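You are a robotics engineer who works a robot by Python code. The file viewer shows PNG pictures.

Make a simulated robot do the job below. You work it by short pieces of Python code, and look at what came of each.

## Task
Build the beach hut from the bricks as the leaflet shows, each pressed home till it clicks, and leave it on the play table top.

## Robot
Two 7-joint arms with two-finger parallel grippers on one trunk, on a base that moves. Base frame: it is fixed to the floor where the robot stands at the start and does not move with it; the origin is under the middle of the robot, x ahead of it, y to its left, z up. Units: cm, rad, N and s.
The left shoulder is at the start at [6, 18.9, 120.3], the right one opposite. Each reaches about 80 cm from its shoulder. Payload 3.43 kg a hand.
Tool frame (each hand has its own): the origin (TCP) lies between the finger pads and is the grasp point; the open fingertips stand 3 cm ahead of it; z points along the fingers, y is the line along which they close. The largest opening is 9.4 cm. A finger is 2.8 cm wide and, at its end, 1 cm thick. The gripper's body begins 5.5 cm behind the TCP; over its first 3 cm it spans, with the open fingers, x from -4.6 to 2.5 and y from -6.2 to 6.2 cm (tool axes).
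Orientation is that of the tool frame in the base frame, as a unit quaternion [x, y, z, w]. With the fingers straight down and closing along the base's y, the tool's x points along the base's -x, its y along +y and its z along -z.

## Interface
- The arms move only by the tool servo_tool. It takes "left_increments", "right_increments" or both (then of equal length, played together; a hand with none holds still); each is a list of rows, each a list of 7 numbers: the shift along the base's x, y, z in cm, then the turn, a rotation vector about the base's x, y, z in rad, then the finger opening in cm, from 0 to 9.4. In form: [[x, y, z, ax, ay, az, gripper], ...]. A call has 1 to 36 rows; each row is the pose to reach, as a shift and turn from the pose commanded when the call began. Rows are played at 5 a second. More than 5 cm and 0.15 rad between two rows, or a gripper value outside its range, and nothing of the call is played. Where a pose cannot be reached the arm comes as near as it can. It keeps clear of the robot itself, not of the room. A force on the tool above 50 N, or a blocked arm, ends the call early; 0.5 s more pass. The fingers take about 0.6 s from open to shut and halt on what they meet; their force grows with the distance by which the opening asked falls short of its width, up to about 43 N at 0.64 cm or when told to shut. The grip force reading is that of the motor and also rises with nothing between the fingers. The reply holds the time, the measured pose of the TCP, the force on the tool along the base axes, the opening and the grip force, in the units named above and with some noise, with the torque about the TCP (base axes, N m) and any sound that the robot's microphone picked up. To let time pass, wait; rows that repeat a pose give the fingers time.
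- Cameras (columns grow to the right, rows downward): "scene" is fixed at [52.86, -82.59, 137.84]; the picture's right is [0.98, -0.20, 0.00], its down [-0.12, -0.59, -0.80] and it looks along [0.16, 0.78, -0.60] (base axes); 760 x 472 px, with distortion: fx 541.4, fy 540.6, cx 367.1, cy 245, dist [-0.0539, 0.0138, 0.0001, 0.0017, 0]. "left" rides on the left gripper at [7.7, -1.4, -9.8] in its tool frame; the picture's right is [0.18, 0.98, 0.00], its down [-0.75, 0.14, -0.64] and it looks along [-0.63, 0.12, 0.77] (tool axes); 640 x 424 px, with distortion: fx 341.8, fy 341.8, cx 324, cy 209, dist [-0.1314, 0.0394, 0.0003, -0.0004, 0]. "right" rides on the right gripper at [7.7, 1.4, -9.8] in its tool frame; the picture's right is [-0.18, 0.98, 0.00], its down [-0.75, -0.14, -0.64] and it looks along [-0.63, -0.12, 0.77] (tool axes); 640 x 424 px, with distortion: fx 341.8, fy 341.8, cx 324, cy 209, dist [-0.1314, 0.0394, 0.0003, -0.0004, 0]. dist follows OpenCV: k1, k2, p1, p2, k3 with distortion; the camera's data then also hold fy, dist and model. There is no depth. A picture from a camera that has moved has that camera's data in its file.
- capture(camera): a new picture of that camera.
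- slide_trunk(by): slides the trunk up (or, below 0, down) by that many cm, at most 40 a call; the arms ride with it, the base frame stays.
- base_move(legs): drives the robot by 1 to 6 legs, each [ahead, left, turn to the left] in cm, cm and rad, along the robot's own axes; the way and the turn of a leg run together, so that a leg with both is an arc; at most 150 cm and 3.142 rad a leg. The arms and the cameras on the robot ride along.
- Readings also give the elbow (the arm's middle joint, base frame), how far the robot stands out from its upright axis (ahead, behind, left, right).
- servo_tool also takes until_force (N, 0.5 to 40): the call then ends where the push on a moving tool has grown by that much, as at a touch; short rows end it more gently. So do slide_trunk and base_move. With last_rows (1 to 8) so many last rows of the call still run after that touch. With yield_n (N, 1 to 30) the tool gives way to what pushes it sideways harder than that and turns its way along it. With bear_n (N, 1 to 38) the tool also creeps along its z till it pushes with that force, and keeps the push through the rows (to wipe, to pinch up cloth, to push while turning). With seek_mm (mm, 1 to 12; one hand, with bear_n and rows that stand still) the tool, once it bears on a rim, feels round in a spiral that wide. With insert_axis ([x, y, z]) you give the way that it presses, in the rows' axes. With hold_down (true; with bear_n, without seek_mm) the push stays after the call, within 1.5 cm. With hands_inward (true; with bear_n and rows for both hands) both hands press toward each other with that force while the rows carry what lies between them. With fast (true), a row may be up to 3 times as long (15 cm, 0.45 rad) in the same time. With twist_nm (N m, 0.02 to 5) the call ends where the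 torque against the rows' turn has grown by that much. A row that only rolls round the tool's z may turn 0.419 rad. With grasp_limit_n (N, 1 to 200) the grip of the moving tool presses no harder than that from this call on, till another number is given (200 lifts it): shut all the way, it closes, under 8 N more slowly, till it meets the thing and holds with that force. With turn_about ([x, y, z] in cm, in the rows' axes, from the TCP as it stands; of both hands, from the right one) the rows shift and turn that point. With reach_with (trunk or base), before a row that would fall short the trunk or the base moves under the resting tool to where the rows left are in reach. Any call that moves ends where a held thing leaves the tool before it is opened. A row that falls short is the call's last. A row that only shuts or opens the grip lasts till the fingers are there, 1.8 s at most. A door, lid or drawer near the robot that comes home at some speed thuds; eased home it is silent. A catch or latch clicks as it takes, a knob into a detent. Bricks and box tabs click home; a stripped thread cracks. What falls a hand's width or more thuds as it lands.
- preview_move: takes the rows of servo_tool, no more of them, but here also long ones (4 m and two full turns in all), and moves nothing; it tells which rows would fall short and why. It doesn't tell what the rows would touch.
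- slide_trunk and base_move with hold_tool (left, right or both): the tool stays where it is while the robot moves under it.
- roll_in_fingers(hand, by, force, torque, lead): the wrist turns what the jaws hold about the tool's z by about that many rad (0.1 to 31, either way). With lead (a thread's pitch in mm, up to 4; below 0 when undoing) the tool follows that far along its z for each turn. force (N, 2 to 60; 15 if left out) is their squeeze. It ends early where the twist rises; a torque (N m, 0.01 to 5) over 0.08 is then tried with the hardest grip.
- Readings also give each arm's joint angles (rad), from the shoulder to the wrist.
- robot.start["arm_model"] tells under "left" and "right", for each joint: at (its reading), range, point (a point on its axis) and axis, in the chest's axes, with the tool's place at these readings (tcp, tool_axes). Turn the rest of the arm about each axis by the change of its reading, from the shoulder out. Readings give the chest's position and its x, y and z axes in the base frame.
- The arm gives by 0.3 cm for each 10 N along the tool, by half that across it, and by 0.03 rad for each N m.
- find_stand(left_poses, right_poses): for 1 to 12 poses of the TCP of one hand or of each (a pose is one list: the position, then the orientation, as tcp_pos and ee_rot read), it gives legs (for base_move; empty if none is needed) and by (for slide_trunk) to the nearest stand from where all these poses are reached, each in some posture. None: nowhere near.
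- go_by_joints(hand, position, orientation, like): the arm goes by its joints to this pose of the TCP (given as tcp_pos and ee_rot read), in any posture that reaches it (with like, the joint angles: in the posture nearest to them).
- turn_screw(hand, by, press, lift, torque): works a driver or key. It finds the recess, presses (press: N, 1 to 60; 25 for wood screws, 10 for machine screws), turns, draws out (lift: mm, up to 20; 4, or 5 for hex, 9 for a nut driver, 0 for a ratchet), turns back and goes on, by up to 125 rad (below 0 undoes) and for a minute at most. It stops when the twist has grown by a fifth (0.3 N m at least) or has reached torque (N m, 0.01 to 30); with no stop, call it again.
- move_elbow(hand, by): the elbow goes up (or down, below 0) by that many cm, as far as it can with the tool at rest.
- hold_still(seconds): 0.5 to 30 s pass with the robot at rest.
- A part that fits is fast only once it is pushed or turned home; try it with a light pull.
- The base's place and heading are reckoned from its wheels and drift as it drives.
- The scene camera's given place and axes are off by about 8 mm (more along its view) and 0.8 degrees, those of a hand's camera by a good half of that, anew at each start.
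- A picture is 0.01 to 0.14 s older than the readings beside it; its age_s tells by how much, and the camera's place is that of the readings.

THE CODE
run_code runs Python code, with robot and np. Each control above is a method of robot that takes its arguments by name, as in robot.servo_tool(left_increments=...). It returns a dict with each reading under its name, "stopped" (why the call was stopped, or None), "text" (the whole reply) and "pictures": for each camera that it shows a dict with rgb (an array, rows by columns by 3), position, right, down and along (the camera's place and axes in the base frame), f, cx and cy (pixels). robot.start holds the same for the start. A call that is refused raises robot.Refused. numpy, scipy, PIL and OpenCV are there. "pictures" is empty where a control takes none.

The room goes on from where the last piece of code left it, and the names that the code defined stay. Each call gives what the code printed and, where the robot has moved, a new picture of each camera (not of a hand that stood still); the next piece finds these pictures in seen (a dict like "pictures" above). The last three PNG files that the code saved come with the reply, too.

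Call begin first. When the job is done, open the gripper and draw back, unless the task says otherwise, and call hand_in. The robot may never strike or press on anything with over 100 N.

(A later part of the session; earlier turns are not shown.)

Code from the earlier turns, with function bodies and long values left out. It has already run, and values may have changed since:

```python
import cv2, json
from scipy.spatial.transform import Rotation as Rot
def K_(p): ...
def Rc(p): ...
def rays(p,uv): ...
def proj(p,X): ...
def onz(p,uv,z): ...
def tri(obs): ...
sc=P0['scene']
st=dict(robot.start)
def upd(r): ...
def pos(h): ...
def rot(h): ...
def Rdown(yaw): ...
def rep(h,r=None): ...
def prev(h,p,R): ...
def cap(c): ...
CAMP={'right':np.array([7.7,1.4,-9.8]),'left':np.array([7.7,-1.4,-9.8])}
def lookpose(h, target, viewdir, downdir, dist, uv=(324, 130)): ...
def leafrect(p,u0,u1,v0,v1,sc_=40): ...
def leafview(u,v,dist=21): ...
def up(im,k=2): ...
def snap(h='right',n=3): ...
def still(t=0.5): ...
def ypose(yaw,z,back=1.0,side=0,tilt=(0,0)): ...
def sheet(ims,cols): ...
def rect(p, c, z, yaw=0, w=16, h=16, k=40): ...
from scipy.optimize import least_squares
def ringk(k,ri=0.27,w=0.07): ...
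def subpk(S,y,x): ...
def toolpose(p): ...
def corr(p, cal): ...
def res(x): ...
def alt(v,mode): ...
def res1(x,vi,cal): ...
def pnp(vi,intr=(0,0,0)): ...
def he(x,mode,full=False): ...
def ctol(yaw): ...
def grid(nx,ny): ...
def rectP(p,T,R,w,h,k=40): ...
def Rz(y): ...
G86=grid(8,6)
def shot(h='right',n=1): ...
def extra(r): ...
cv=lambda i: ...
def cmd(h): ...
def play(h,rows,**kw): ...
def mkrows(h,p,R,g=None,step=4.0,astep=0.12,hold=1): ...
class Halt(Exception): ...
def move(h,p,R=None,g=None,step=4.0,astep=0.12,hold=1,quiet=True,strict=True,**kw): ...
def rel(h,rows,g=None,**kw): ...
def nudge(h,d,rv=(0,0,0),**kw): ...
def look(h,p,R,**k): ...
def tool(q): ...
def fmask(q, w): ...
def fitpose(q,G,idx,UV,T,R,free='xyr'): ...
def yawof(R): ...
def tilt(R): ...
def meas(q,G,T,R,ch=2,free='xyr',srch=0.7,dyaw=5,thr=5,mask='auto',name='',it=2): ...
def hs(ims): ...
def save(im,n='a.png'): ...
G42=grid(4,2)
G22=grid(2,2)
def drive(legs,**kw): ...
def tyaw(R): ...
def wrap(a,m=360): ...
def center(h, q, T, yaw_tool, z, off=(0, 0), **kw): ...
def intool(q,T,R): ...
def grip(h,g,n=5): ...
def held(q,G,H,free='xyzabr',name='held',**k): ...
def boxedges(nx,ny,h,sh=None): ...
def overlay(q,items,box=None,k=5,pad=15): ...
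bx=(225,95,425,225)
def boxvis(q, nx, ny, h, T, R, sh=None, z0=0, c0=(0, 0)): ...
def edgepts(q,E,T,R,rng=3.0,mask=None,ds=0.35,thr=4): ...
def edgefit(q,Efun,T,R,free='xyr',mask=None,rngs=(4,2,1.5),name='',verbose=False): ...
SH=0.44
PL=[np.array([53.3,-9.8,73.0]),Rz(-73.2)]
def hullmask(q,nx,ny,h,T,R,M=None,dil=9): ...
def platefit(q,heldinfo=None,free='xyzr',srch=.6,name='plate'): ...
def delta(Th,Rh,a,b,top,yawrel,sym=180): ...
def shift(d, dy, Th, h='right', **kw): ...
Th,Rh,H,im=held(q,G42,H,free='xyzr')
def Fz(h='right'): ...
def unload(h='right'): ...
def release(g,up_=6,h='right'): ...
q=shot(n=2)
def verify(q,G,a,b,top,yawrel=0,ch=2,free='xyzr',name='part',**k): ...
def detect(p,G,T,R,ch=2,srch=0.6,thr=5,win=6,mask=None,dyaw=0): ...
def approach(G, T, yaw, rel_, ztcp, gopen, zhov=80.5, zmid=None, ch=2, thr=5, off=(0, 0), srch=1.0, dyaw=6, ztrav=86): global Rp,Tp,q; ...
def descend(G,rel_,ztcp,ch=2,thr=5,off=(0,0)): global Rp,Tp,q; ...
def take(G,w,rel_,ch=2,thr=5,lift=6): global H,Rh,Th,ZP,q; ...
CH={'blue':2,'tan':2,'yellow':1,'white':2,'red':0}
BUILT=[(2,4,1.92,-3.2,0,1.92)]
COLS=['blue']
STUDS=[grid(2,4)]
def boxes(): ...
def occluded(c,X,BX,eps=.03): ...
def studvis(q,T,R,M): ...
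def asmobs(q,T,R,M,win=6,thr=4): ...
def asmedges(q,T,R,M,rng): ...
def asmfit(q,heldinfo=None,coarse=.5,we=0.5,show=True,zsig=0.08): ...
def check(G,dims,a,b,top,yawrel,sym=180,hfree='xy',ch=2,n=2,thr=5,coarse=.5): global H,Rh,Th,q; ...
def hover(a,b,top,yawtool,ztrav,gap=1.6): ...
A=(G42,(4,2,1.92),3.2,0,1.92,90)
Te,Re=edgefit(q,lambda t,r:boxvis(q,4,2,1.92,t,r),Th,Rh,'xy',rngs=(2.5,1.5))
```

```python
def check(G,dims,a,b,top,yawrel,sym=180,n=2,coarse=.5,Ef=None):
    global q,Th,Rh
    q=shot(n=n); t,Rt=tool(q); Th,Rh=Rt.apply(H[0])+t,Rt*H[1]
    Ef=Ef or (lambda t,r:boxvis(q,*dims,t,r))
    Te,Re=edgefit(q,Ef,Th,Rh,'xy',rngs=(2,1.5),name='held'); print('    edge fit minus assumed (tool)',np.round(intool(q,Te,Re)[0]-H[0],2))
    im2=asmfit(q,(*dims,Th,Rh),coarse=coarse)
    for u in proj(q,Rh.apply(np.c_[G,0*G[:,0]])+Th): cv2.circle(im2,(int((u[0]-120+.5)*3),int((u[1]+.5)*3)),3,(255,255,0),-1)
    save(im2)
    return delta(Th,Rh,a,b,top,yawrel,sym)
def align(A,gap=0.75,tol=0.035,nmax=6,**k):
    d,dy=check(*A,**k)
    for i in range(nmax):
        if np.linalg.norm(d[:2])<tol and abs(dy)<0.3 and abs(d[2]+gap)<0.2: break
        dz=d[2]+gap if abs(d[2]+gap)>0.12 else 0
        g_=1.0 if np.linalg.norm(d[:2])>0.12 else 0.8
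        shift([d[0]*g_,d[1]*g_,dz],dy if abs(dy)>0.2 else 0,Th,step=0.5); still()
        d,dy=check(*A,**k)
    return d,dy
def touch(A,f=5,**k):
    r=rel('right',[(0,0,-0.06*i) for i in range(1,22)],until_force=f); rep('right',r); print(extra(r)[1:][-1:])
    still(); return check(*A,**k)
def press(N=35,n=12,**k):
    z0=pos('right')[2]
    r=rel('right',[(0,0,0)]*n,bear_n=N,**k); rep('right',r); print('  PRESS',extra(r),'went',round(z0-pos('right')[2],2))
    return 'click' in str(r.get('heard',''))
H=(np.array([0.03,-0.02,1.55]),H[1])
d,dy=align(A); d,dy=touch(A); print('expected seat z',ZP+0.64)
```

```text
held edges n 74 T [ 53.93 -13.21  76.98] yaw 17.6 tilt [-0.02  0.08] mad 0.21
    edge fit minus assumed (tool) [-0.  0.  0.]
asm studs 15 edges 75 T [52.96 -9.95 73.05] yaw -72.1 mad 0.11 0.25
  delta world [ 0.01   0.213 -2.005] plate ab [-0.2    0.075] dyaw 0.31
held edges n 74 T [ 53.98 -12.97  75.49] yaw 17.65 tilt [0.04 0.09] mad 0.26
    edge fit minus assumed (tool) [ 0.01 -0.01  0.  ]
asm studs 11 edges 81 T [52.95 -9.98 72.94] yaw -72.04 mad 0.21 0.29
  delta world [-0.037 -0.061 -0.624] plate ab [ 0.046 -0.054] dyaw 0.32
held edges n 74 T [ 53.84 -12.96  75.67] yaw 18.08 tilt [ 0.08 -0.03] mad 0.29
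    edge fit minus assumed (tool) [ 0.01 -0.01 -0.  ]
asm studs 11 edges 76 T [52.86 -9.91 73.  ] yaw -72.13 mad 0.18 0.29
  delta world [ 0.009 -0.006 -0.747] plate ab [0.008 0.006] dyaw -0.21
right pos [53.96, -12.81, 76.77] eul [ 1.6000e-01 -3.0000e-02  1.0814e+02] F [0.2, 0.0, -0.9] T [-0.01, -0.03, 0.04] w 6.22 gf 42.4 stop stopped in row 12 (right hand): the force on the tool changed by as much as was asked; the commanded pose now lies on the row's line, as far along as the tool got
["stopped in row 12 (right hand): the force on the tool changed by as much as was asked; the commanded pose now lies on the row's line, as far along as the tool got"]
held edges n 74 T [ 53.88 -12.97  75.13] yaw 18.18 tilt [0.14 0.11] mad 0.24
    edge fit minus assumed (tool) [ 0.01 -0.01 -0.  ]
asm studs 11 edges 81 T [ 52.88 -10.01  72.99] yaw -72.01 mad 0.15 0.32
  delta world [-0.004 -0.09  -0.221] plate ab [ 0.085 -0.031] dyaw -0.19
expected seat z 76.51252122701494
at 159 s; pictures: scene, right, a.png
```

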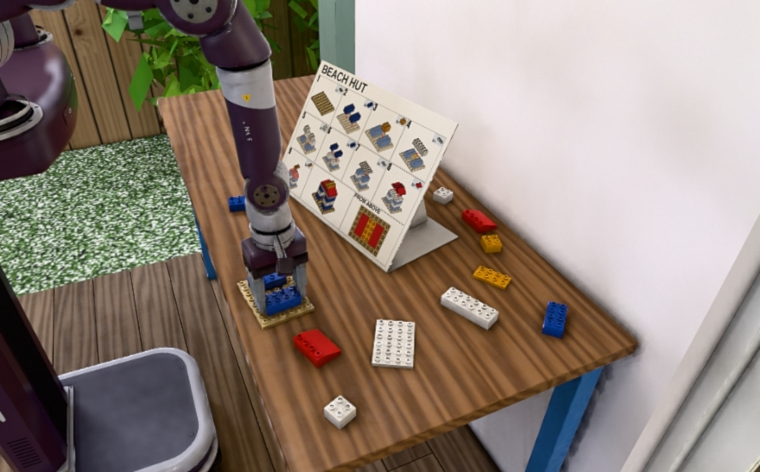

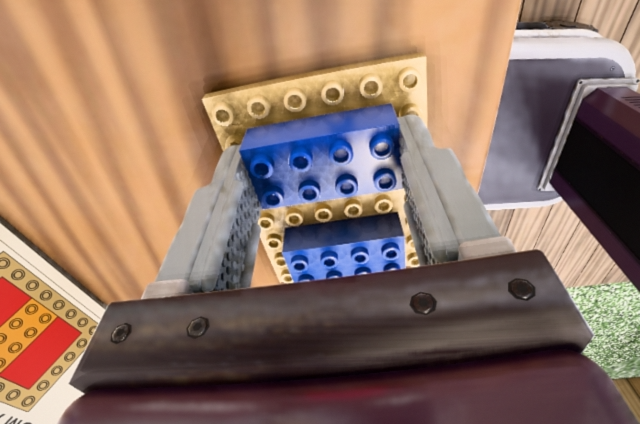

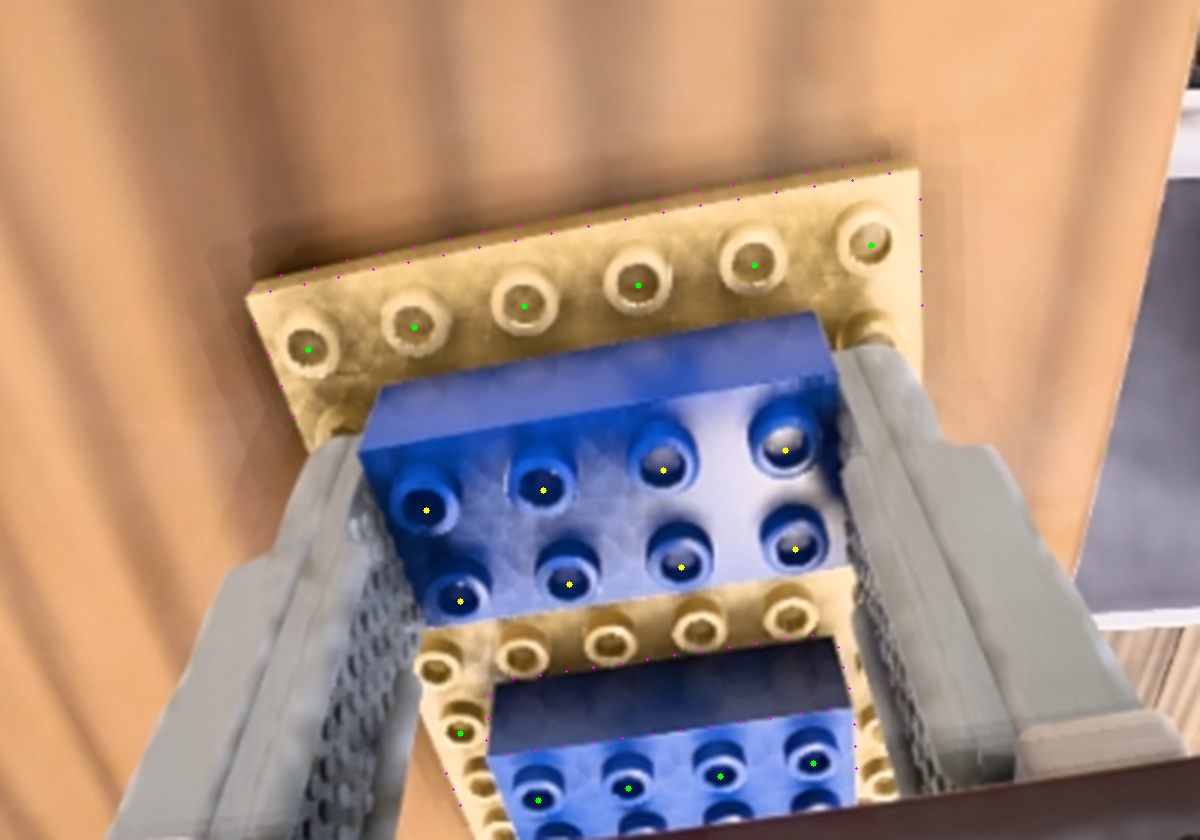

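```python
ok=press(35); still(); d,dy=check(*A)
```

```text
right pos [54.03, -12.83, 76.45] eul [ -0.23   0.12 108.14] F [-2.6, -3.7, 33.8] T [0.01, 0.07, 0.05] w 6.22 gf 43.4 stop None
  PRESS ['time_s: 161.8', 'heard: click'] went 0.32
held edges n 75 T [ 54.05 -12.91  74.69] yaw 18.05 tilt [-0.38  0.17] mad 0.23
    edge fit minus assumed (tool) [ 0.01 -0.    0.  ]
asm studs 11 edges 80 T [53.08 -9.96 72.9 ] yaw -72.08 mad 0.24 0.31
  delta world [ 0.018 -0.1    0.134] plate ab [ 0.1   -0.014] dyaw -0.14
at 162 s; pictures: scene, right, left, a.png
```

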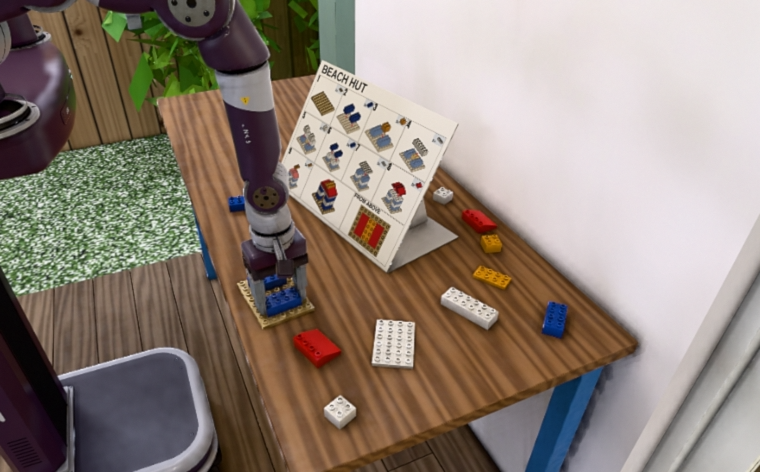

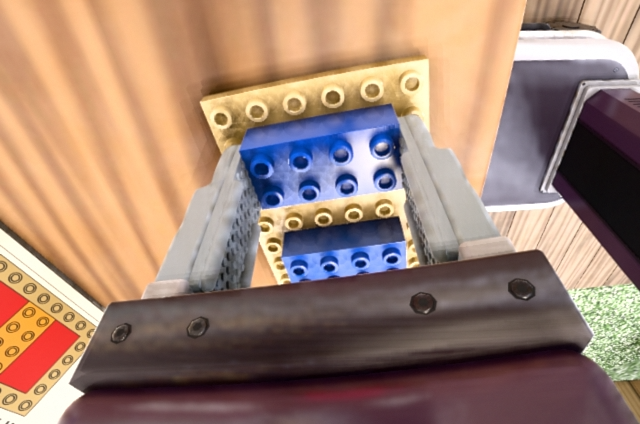

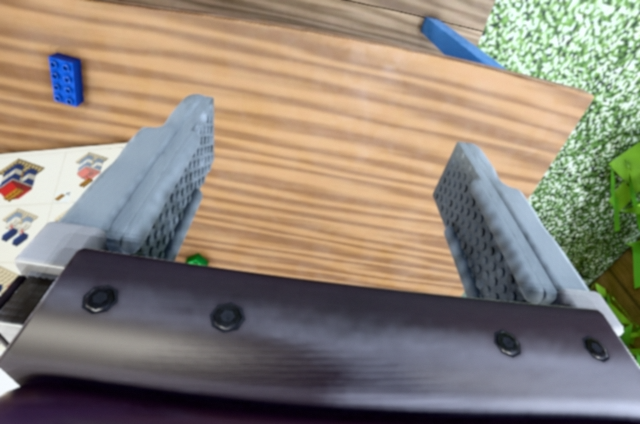

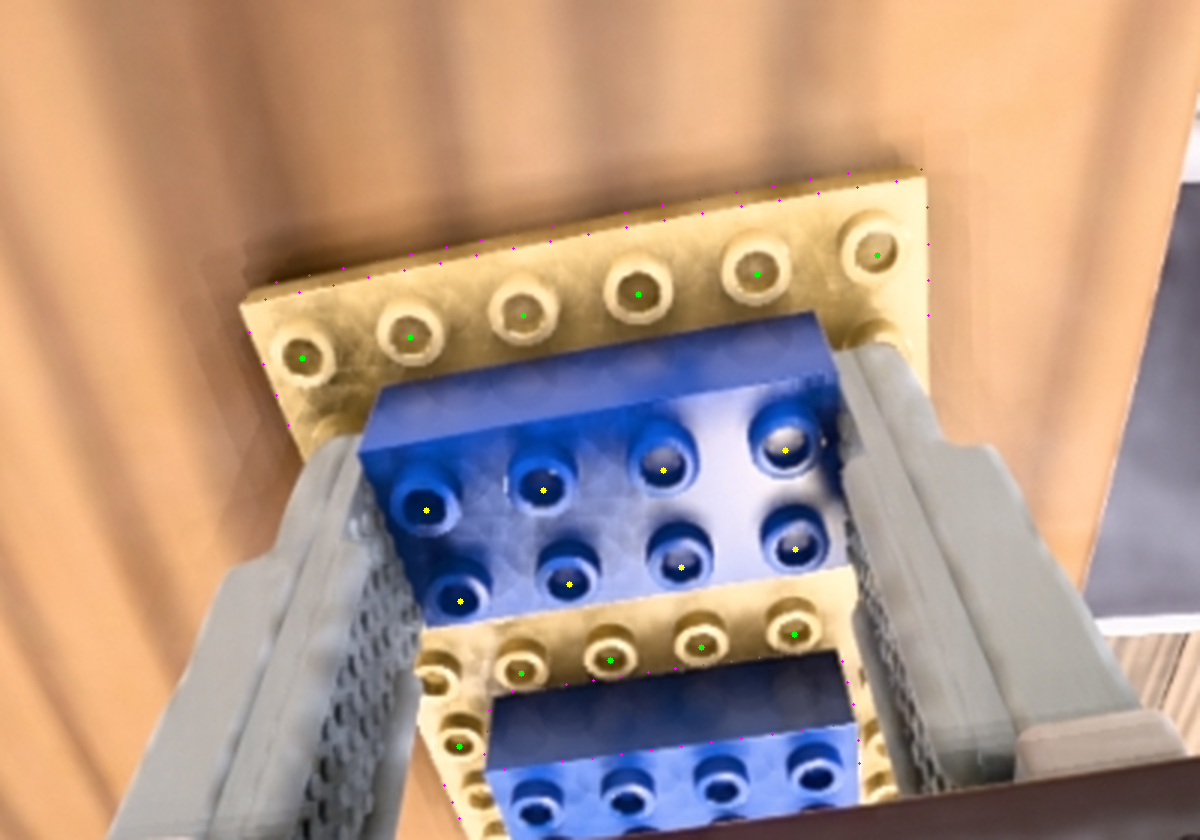

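```python
release(7.6)
BUILT.append((2,4,1.92,3.2,0,1.92));COLS.append('blue');STUDS.append(grid(2,4))
q=look('right',[53.2,-11,84],Rdown(108),g=9.4); save(asmfit(q))
move('right',[58,-18,96],Rdown(20))
S1=look('right',[68,-18,104],Rdown(15)*Rot.from_euler('y',-12,degrees=True))
S2=look('right',[64,-2,110],Rdown(15)*Rot.from_euler('y',-12,degrees=True))
save(np.vstack([np.array(up(x['rgb'][:300],2)) for x in (S1,S2)]),'b.png')
```

```text
unloaded F [-0.5   0.65  3.5 ] z 76.45
  released 7.61 ['time_s: 166.3']
right pos [54.13, -12.87, 82.21] eul [ -0.13   0.19 108.14] F [0.4, 0.4, 0.3] T [0.0, 0.02, 0.0] w 7.61 gf 0.1 stop None
    ['time_s: 168.2']
asm studs 37 edges 125 T [ 52.97 -10.02  73.04] yaw -72.09 mad 0.12 0.14
at 176 s; pictures: scene, right, a.png, b.png
```

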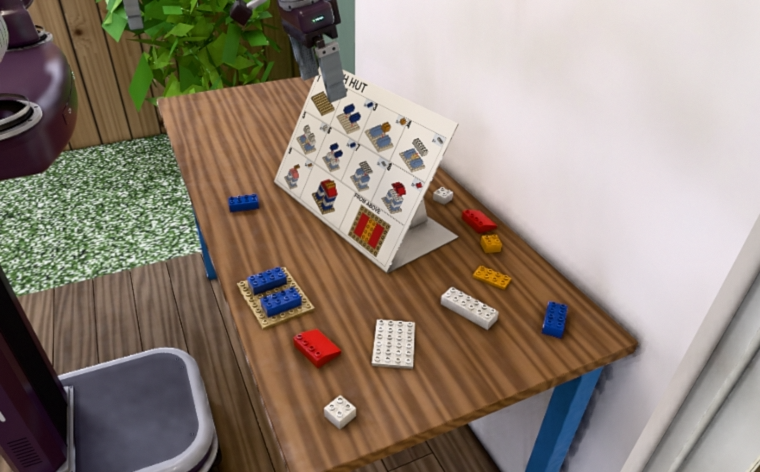

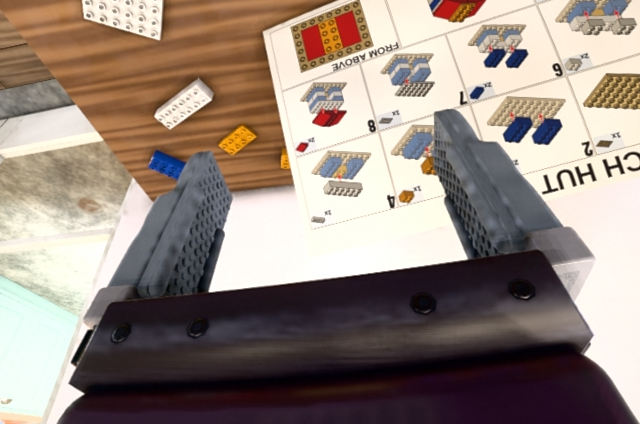

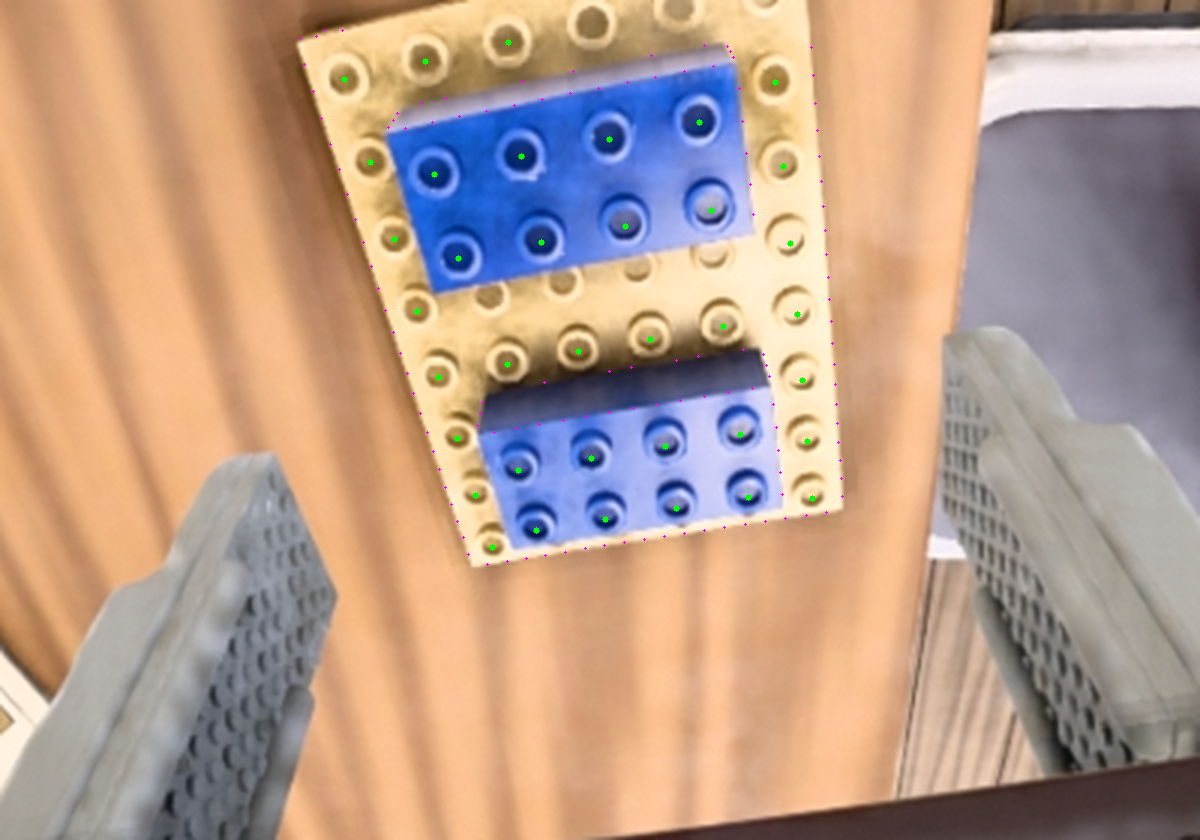

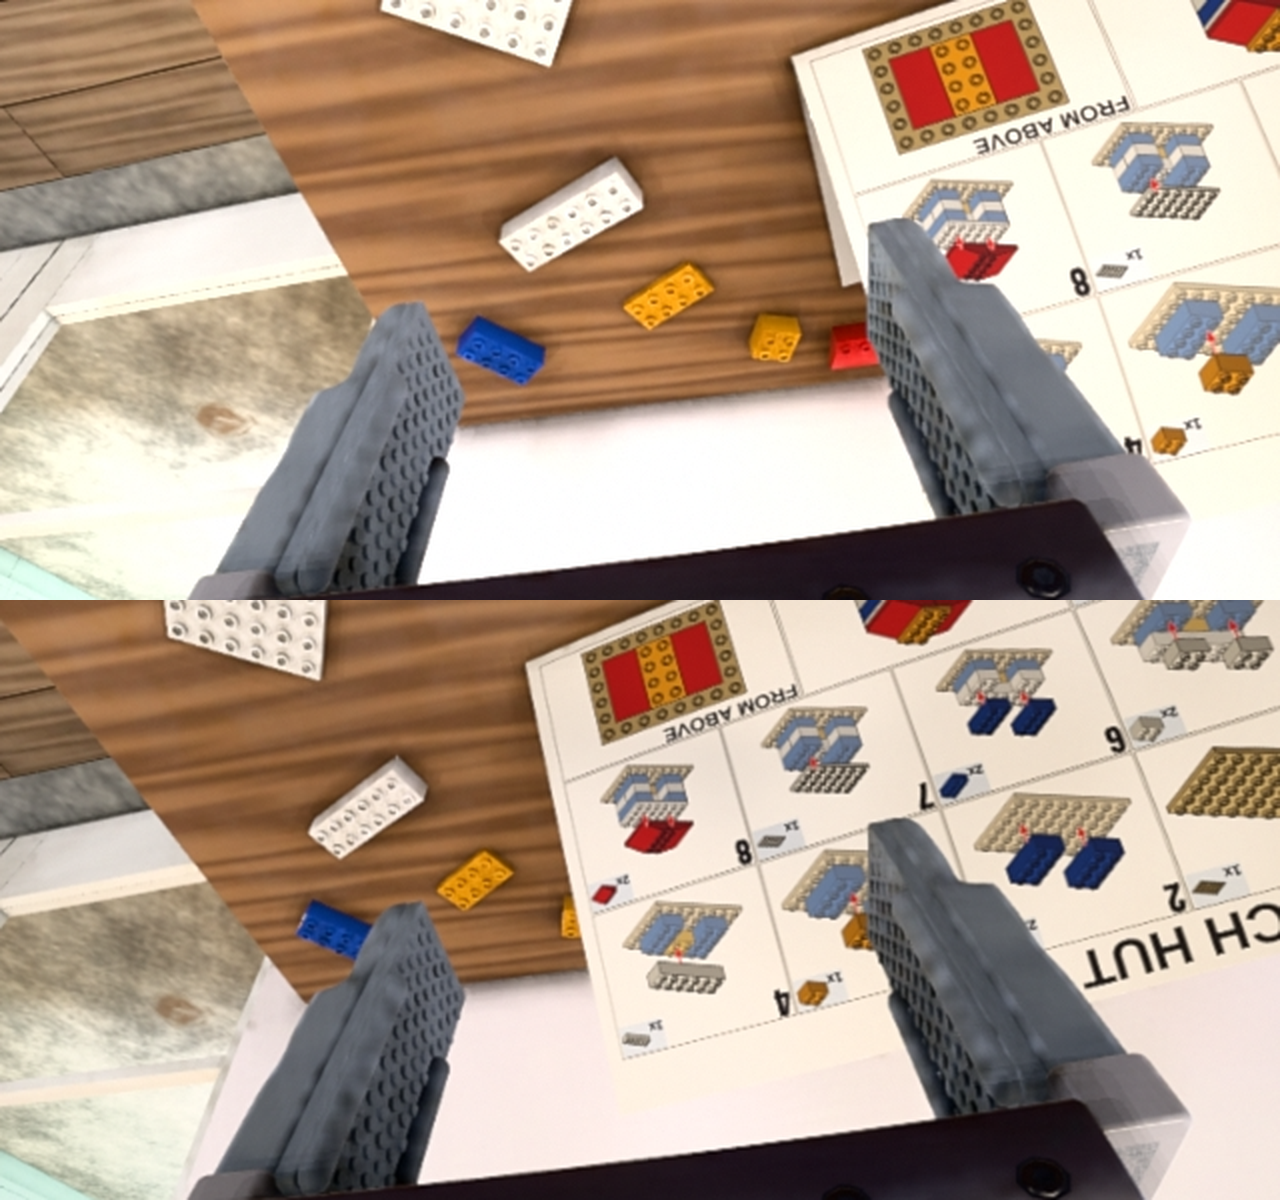

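```python
def s1(u,z): return onz(S1,np.array(u,float).reshape(-1,2)/2-.25,z)
pts={'leafbr':(s1((792,57),72)[0],(387.5,271.5)),'stand':(s1((842,286),72)[0],(458,237)),
 'y22':(s1((774,345),74.28)[0],(491,239.5)),'y24':(s1((668,298),73)[0],(492,275)),'b4':(s1((499,355),74.28)[0],(556,314)),'w26':(s1((571,220),74.28)[0],(470.5,303)),
 'w46c':(s1((553,66),72.64)[0],(415,322)),'b1':(np.array([48.6,20.8,74.28]),(243.5,198.5)),'w22a':(onz(cv(17),[(96,105)],74.28)[0],(340,407))}
for k,v in pts.items(): print(k,np.round(v[0],1))
X=np.array([v[0] for v in pts.values()]);U=np.array([v[1] for v in pts.values()])
so=least_squares(lambda x:np.r_[(proj(corr(sc,x),X)-U).ravel(),x[:3]/0.014,x[3:]/1.0],np.zeros(6)); print(np.round(so.x,3),np.round(so.fun,1))
SC=corr(sc,so.x)
tab=lambda P:np.round(np.array(P).reshape(-1,3)@np.array([[.98,-.201,0],[.201,.98,0],[0,0,1]]),1)
print('wall',tab(s1([(470,428),(880,378)],72)))
TR,e=tri([(SC,(459,124)),(S2,(618/2,(1108-600)/2))]); print('top right',TR,e,tab(TR))
BR=pts['leafbr'][0];BL=onz(SC,[(275,182)],72)[0];print('BL',BL,'BR',BR)
e_=(BR-BL)/np.linalg.norm(BR-BL)
for uv,b in [((322,60),BL),((459,124),BR)]:
    d_=rays(SC,[uv])[0]; t=((b-SC['position'])@e_)/(d_@e_); print(SC['position']+t*d_,tab(SC['position']+t*d_))
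for n,uv,z in(('red2',(478,217),74),('w22b',(443.5,192),74.28),('red1',(315,343),74),('w46',(394,343),73)): P=onz(SC,[uv],z); print(n,np.round(P,1),tab(P))
for k in('y22','y24','b4','w26','stand'): print(k,tab(pts[k][0]))
print(st['robot x, y, heading'],st['trunk travel left (down, up)'])
```

```text
leafbr [74.4 -7.4 72. ]
stand [91.8  0.8 72. ]
y22 [96.3 -4.1 74.3]
y24 [ 92.8 -12.9  73. ]
b4 [ 98.1 -26.   74.3]
w26 [ 85.1 -20.2  74.3]
w46c [ 75.6 -21.3  72.6]
b1 [48.6 20.8 74.3]
w22a [ 59.5 -36.4  74.3]
[-0.009  0.024  0.    -0.777 -0.307  0.313] [ 1.4  1.8  2.4 -0.1  0.9 -0.3  0.5 -0.2 -2.   0.  -1.8 -0.8  1.7 -0.3
 -1.7  0.5 -1.  -0.4 -0.7  1.7  0.  -0.8 -0.3  0.3]
wall [[102.5 -51.7  72. ]
 [101.9 -13.   72. ]]
top right [87.47322759 -1.11125691 98.22293416] [array([-0.2,  0.3]), array([0.1, 0.6])] [[ 85.5 -18.7  98.2]]
BL [56.47198519 30.44827187 72.        ] BR [74.39292396 -7.39769505 72.        ]
[69.58794268 36.65898044 98.16066096] [[75.6 21.9 98.2]]
[87.45581005 -1.21211701 98.33540784] [[ 85.5 -18.8  98.3]]
red2 [[96.7  4.2 74. ]] [[ 95.6 -15.3  74. ]]
w22b [[92.7 14.7 74.3]] [[93.8 -4.2 74.3]]
red1 [[ 58.  -23.7  74. ]] [[ 52.1 -34.9  74. ]]
w46 [[ 70.5 -25.4  73. ]] [[ 64.  -39.1  73. ]]
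y22 [[ 93.5 -23.4  74.3]]
y24 [[ 88.3 -31.3  73. ]]
b4 [[ 90.9 -45.2  74.3]]
w26 [[ 79.3 -36.9  74.3]]
stand [[ 90.1 -17.7  72. ]]
[9.55, 7.1, 0.199] [-77.1, 21.9]
at 176 s; pictures: none, as the robot has not moved
```

```python
TA=11.6; TM=ctol(TA)
def W(u,v,z=None): p=TM@np.array([u,v],float); return p if z is None else np.r_[p,z]
def UV(p): return TM.T@np.array(p[:2],float)
def base(): b=st['robot x, y, heading']; return np.array(b[:2]),np.degrees(b[2])
def RB(x,y,z): b,h=base(); return np.r_[b+ctol(h)@np.array([x,y],float),z]
def goto(u,v):
    b,h=base(); d=ctol(h).T@(W(u,v)-b); dh=np.radians(TA-h)
    legs=[[float(d[0]),float(d[1]),0.0]]+([[0,0,float(dh)]] if abs(dh)>0.03 else [])
    r=drive(legs); print('base uv',np.round(UV(base()[0]),1),round(base()[1],1))
    if r['stopped']: raise Halt('drive')
move('left',RB(16,44,112),Rdown(40))
move('right',RB(36,-24,106),Rdown(TA))
move('right',RB(32,-25,95),Rdown(TA))
goto(41,-10)
print(st['stands out'],st['right_joint angles'])
```

```text
[41.62, -2.59, 0.196] ['time_s: 183.8'] None
base uv [ 40.2 -10.9] 11.2
[36.9, 25.9, 50.0, 31.2] [0.229, 0.311, 0.621, 2.073, -0.003, 0.136, -0.232]
at 184 s; pictures: scene, right, left
```

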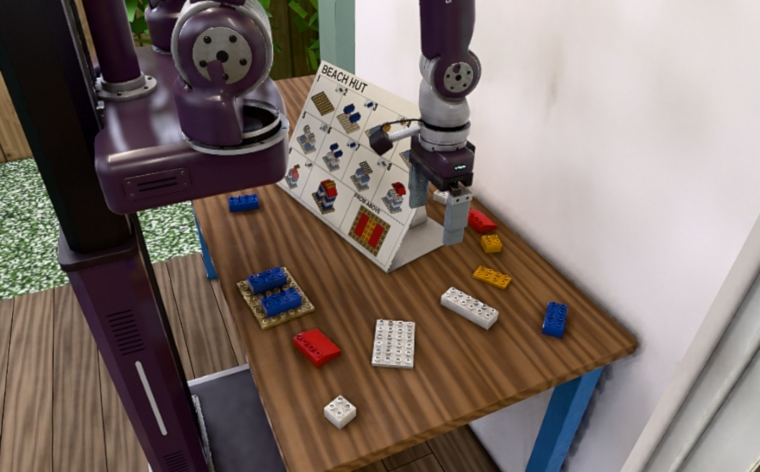

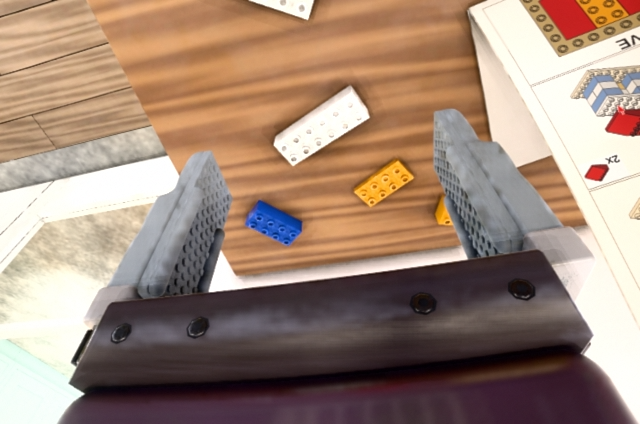

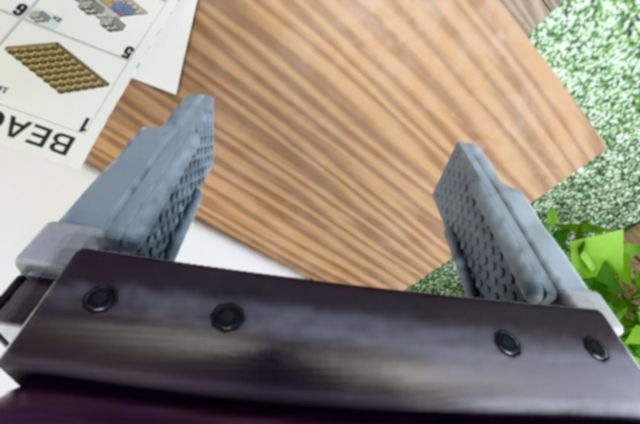

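```python
move('right',W(78,-37,92),Rdown(TA+90))
S3=look('right',W(91,-32,90),Rdown(TA+90))
save(np.array(up(S3['rgb'][:300],2.3)))
print(st['right_joint angles'],st['right_elbow'])
```

```text
[0.042, 0.85, 0.382, 1.395, 0.0, 0.517, -1.618] [79.12, -15.26, 132.51]
at 189 s; pictures: scene, right, a.png
```

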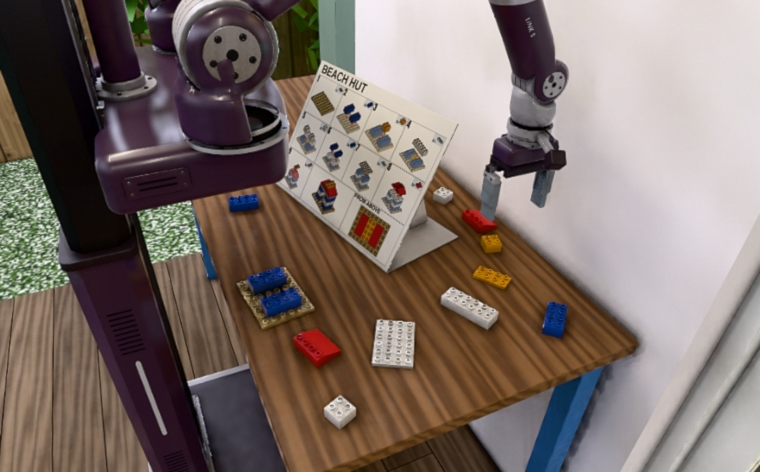

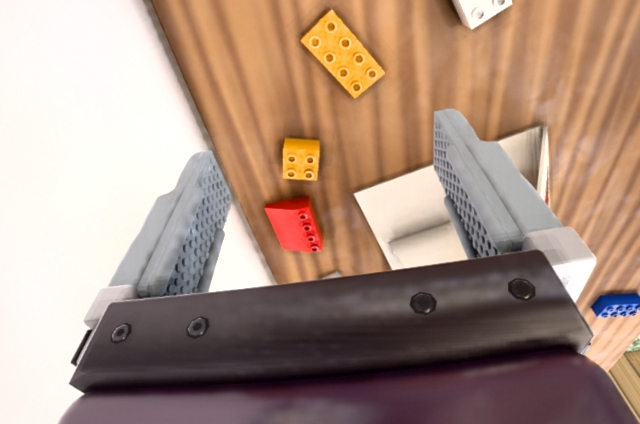

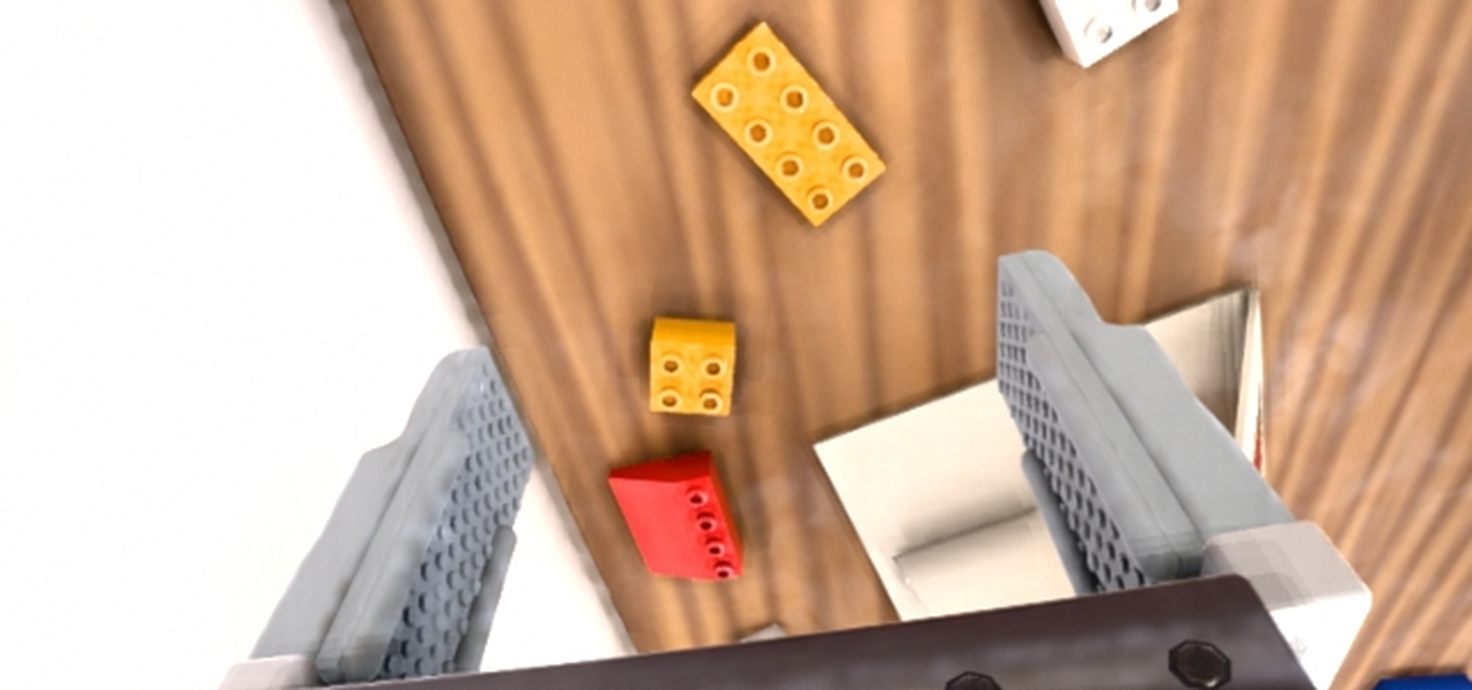

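```python
def s3(u,z): return onz(S3,(np.array(u,float).reshape(-1,2)+.5)/2.3-.5,z)
Y=s3([(671,366),(713,368),(711,403),(669,400)],74.28); print('y22',Y.mean(0),tab(Y.mean(0)),np.degrees(np.arctan2(*(Y[0]-Y[1])[1::-1])))
T,R,im=meas(S3,G22,Y.mean(0),Rz(np.degrees(np.arctan2(*(Y[0]-Y[1])[1::-1]))),ch=1,name='y22',srch=.3)
print('wall',tab(s3([(345,5),(490,330),(630,640)],72)))
r2=s3([(697,497),(724,572)],74.28); print('red studs',r2,tab(r2),np.degrees(np.arctan2(*(r2[1]-r2[0])[1::-1])))
print('stand',tab(s3([(814,444),(1257,289),(898,556)],72.1)))
y=s3([(762,61),(725,96),(856,169),(820,201)],73); print('y24',y.mean(0),np.degrees(np.arctan2(*(y[2]-y[0])[1::-1])))
Y22=(T,R)
```

```text
y22 [97.21647129 -4.18074051 74.28      ] [[ 94.4 -23.6  74.3]] -3.1246399469409574
y22 n 4 / 4 T [97.23 -4.15 74.28] yaw -4.6 tilt [0. 0.] rms 0.07
wall [[102.4 -38.7  72. ]
 [102.2 -26.4  72. ]
 [102.2  -6.4  72. ]]
red studs [[97.1519681   1.57243676 74.28      ]
 [96.0251451   6.26501105 74.28      ]] [[ 95.5 -18.   74.3]
 [ 95.4 -13.2  74.3]] 103.5027196363793
stand [[ 90.2 -18.1  72.1]
 [ 71.4 -22.5  72.1]
 [ 87.  -10.2  72.1]]
y24 [ 93.65185061 -13.27630692  73.        ] 133.67983081833398
at 189 s; pictures: none, as the robot has not moved
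```

```python
move('right',W(91,-30,84),Rdown(85.4),g=5.2)
approach(G22,Y22[0],-4.6,90,75.7,5.0,zhov=80,ch=1,ztrav=None,srch=.7,dyaw=3)
print(st['right_joint angles']); rep('right')
```

```text
hover n 4 / 4 T [97.14 -4.12 74.28] yaw -4.34 tilt [0. 0.] rms 0.12
mid n 4 / 4 T [97.16 -4.29 74.28] yaw -4.5 tilt [0. 0.] rms 0.15
   in tool [0.07 0.01 3.64]
[-0.131, 1.318, 0.288, 0.983, 0.003, 0.555, -1.171]
right pos [97.29, -4.15, 77.96] eul [1.60e-01 1.00e-02 8.57e+01] F [-0.2, 0.3, 0.5] T [0.01, 0.0, 0.03] w 4.97 gf 0.0 stop None
at 193 s; pictures: scene, right, a.png
```

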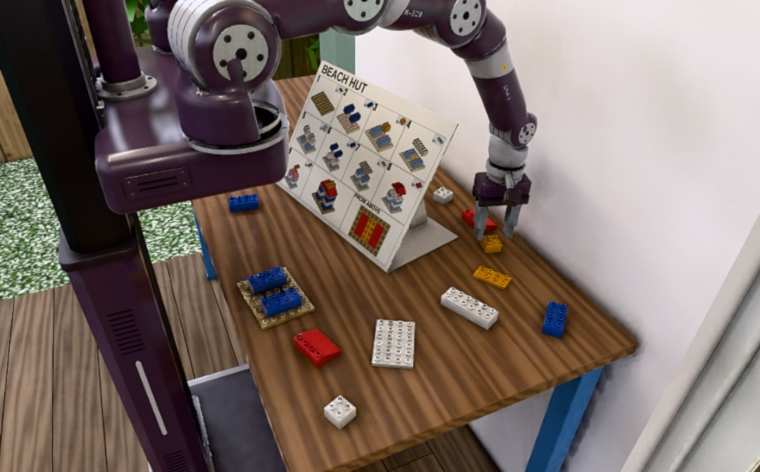

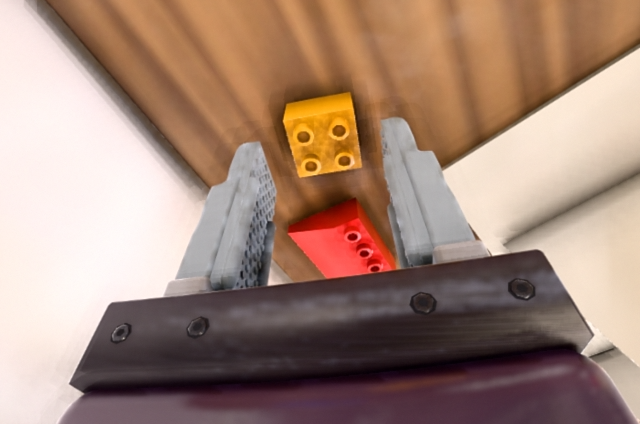

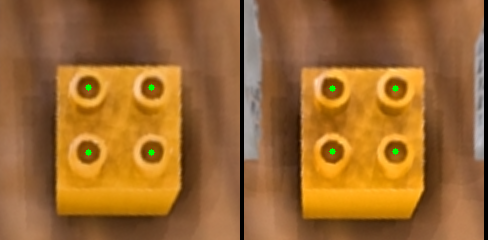

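```python
def ray_corr(Tt,f=0.0115,h='right'): return Tt+(CAMP[h]-Tt)*f
def fine(G,rel_,ztcp,ch,off=(0,0),tol=0.06,n=4,thr=5):
    for i in range(n):
        im=descend(G,rel_,ztcp,ch=ch,off=off,thr=thr)
        e=intool(q,Tp,Rp)[0]
        if abs(e[0]-off[0])<tol and abs(e[1])<0.2: break
    return im
fine(G22,90,75.85,1)
for fr in('xy','xyz'):
    Te,Re=edgefit(q,lambda t,r:boxvis(q,2,2,1.92,t,r),Tp,Rp,fr,name=fr,rngs=(2.5,1.5)); print(np.round(intool(q,Te,Re)[0],2))
print(np.round(ray_corr(intool(q,Te,Re)[0]),2))
```

```text
low n 4 / 4 T [97.18 -4.15 74.28] yaw -4.62 tilt [0. 0.] rms 0.16
   in tool [-0.16 -0.    1.7 ] dyaw 0.18
right pos [97.31, -4.33, 75.94] eul [-0.17  0.16 85.63] F [-0.1, -0.6, 0.0] T [-0.03, -0.02, 0.01] w 4.97 gf 0.0 stop None
low n 4 / 4 T [97.3  -4.22 74.28] yaw -4.5 tilt [0. 0.] rms 0.17
   in tool [ 0.05 -0.01  1.59] dyaw -0.36
right pos [97.24, -4.04, 75.9] eul [-0.23 -0.41 85.22] F [-0.2, -0.3, -0.3] T [-0.03, -0.01, -0.01] w 4.97 gf 0.1 stop None
xy edges n 48 T [97.31 -4.18 74.28] yaw -4.5 tilt [0. 0.] mad 0.1
[ 0.01 -0.02  1.59]
xyz edges n 48 T [97.32 -4.17 74.25] yaw -4.5 tilt [0. 0.] mad 0.15
[-0.01 -0.02  1.62]
[ 0.08 -0.01  1.49]
at 196 s; pictures: scene, right
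```

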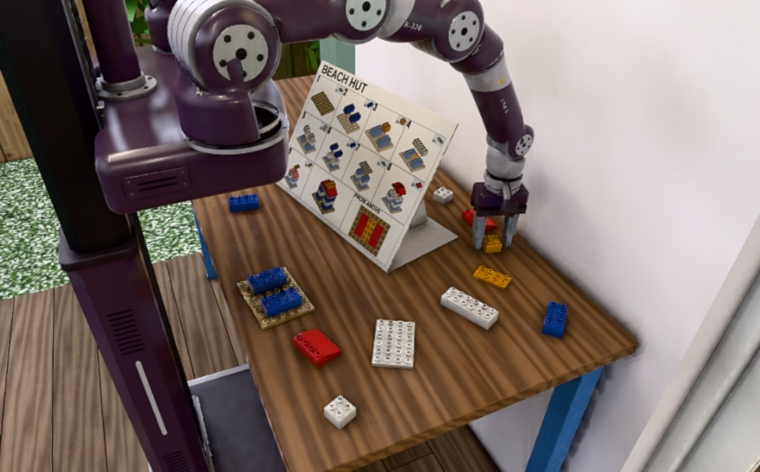

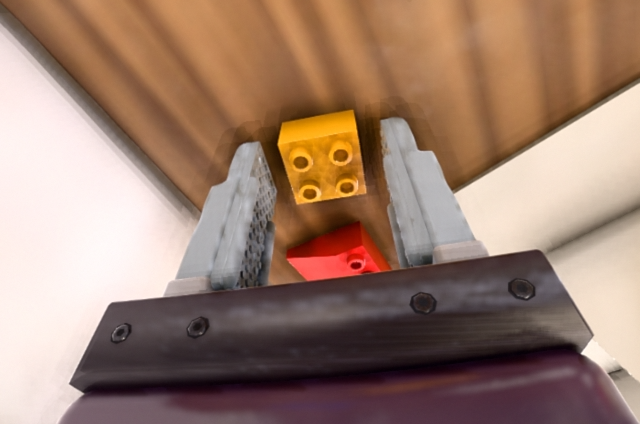

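```python
def take(G,w,rel_,Ef,ch=2,thr=5,lift=6):
    global q,H,Th,Rh,ZP
    rel('right',[(0,0,0)]*2,g=w+.5); grip('right',0,4); still()
    q=shot(); ZP=(pos('right')[2]+tool(q)[0][2])/2
    Ht=intool(q,Tp,Rp)[0]; Ht[2]=ZP-Tp[2]
    Rr=Rdown(rel_).inv()
    nudge('right',[0,0,lift],step=1.5); still(); rep('right'); q=shot(n=2)
    held(q,G,(Ht,Rr),free='xyzr',ch=ch,thr=thr,name='held(free)')
    Th,Rh,H,im=held(q,G,(Ht,Rr),free='xy',ch=ch,thr=thr); print('   pick z',round(ZP,2))
    for fr in('xy','xyz','xyzr','xyzabr'):
        Te,Re=edgefit(q,Ef,Th,Rh,fr,name=fr,rngs=(3,2,1.5)); Tt,Rt_=intool(q,Te,Re)
        print('      ',np.round(Tt,2),'corr',np.round(ray_corr(Tt),2),np.round((Rdown(0)*Rt_).as_euler('xyz',degrees=True),2))
        if fr=='xy': Hxy=Tt
        if fr=='xyz': Hz=ray_corr(Tt)
    H=((Hxy+Hz)/2,Rr); print('H',np.round(H[0],2))
    t,Rt=tool(q); Th,Rh=Rt.apply(H[0])+t,Rt*H[1]
    save(overlay(q,[(Ef(Th,Rh),G,Th,Rh,(255,0,255))],None,5,25),'b.png')
EB=lambda nx,ny,h:(lambda t,r:boxvis(q,nx,ny,h,t,r))
take(G22,3.2,90,EB(2,2,1.92),ch=1)
move('right',W(90,-33,86),cmd('right')[1])
move('right',W(76,-36,88),Rdown(TA+90))
goto(12,-4)
q=look('right',[53.2,-11,86],Rdown(108))
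```

```text
right pos [97.22, -4.21, 75.83] eul [-0.16 -0.17 85.22] F [-0.7, 0.2, 0.3] T [-0.01, -0.02, 0.01] w 3.02 gf 43.0 stop None
    ['time_s: 197.5']
right pos [97.32, -4.27, 81.98] eul [-0.16 -0.17 85.22] F [-0.2, 0.4, -0.5] T [-0.01, 0.0, 0.0] w 3.01 gf 43.1 stop None
held(free) n 3 / 4 T [97.11 -4.16 80.33] yaw -6.69 tilt [-0.12 -0.08] rms 0.25
    in tool [0.   0.02 1.57] [ -0.    -0.   -91.76]
held n 3 / 4 T [97.14 -4.17 80.33] yaw -4.92 tilt [-0.12 -0.08] rms 0.46
    in tool [ 0.01 -0.01  1.57] [  0.   0. -90.]
   pick z 75.85
xy edges n 42 T [97.12 -4.13 80.33] yaw -4.92 tilt [-0.12 -0.08] mad 0.24
       [-0.02  0.01  1.57] corr [0.07 0.03 1.44] [  0.   0. -90.]
xyz edges n 42 T [97.12 -4.12 80.29] yaw -4.92 tilt [-0.12 -0.08] mad 0.24
       [-0.04  0.01  1.61] corr [0.05 0.02 1.48] [  0.   0. -90.]
xyzr edges n 44 T [97.14 -4.1  80.27] yaw -5.49 tilt [-0.12 -0.08] mad 0.21
       [-0.05 -0.01  1.64] corr [0.04 0.01 1.51] [ -0.    -0.   -90.56]
xyzabr edges n 44 T [97.15 -4.09 80.28] yaw -5.13 tilt [0.68 0.83] mad 0.09
       [-0.06 -0.02  1.62] corr [0.03 0.   1.49] [ -0.98   0.71 -90.21]
H [0.02 0.02 1.53]
[12.2, -1.07, 0.199] ['time_s: 204.4'] None
base uv [11.7 -3.5] 11.4
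at 206 s; pictures: scene, right, left, b.png
```

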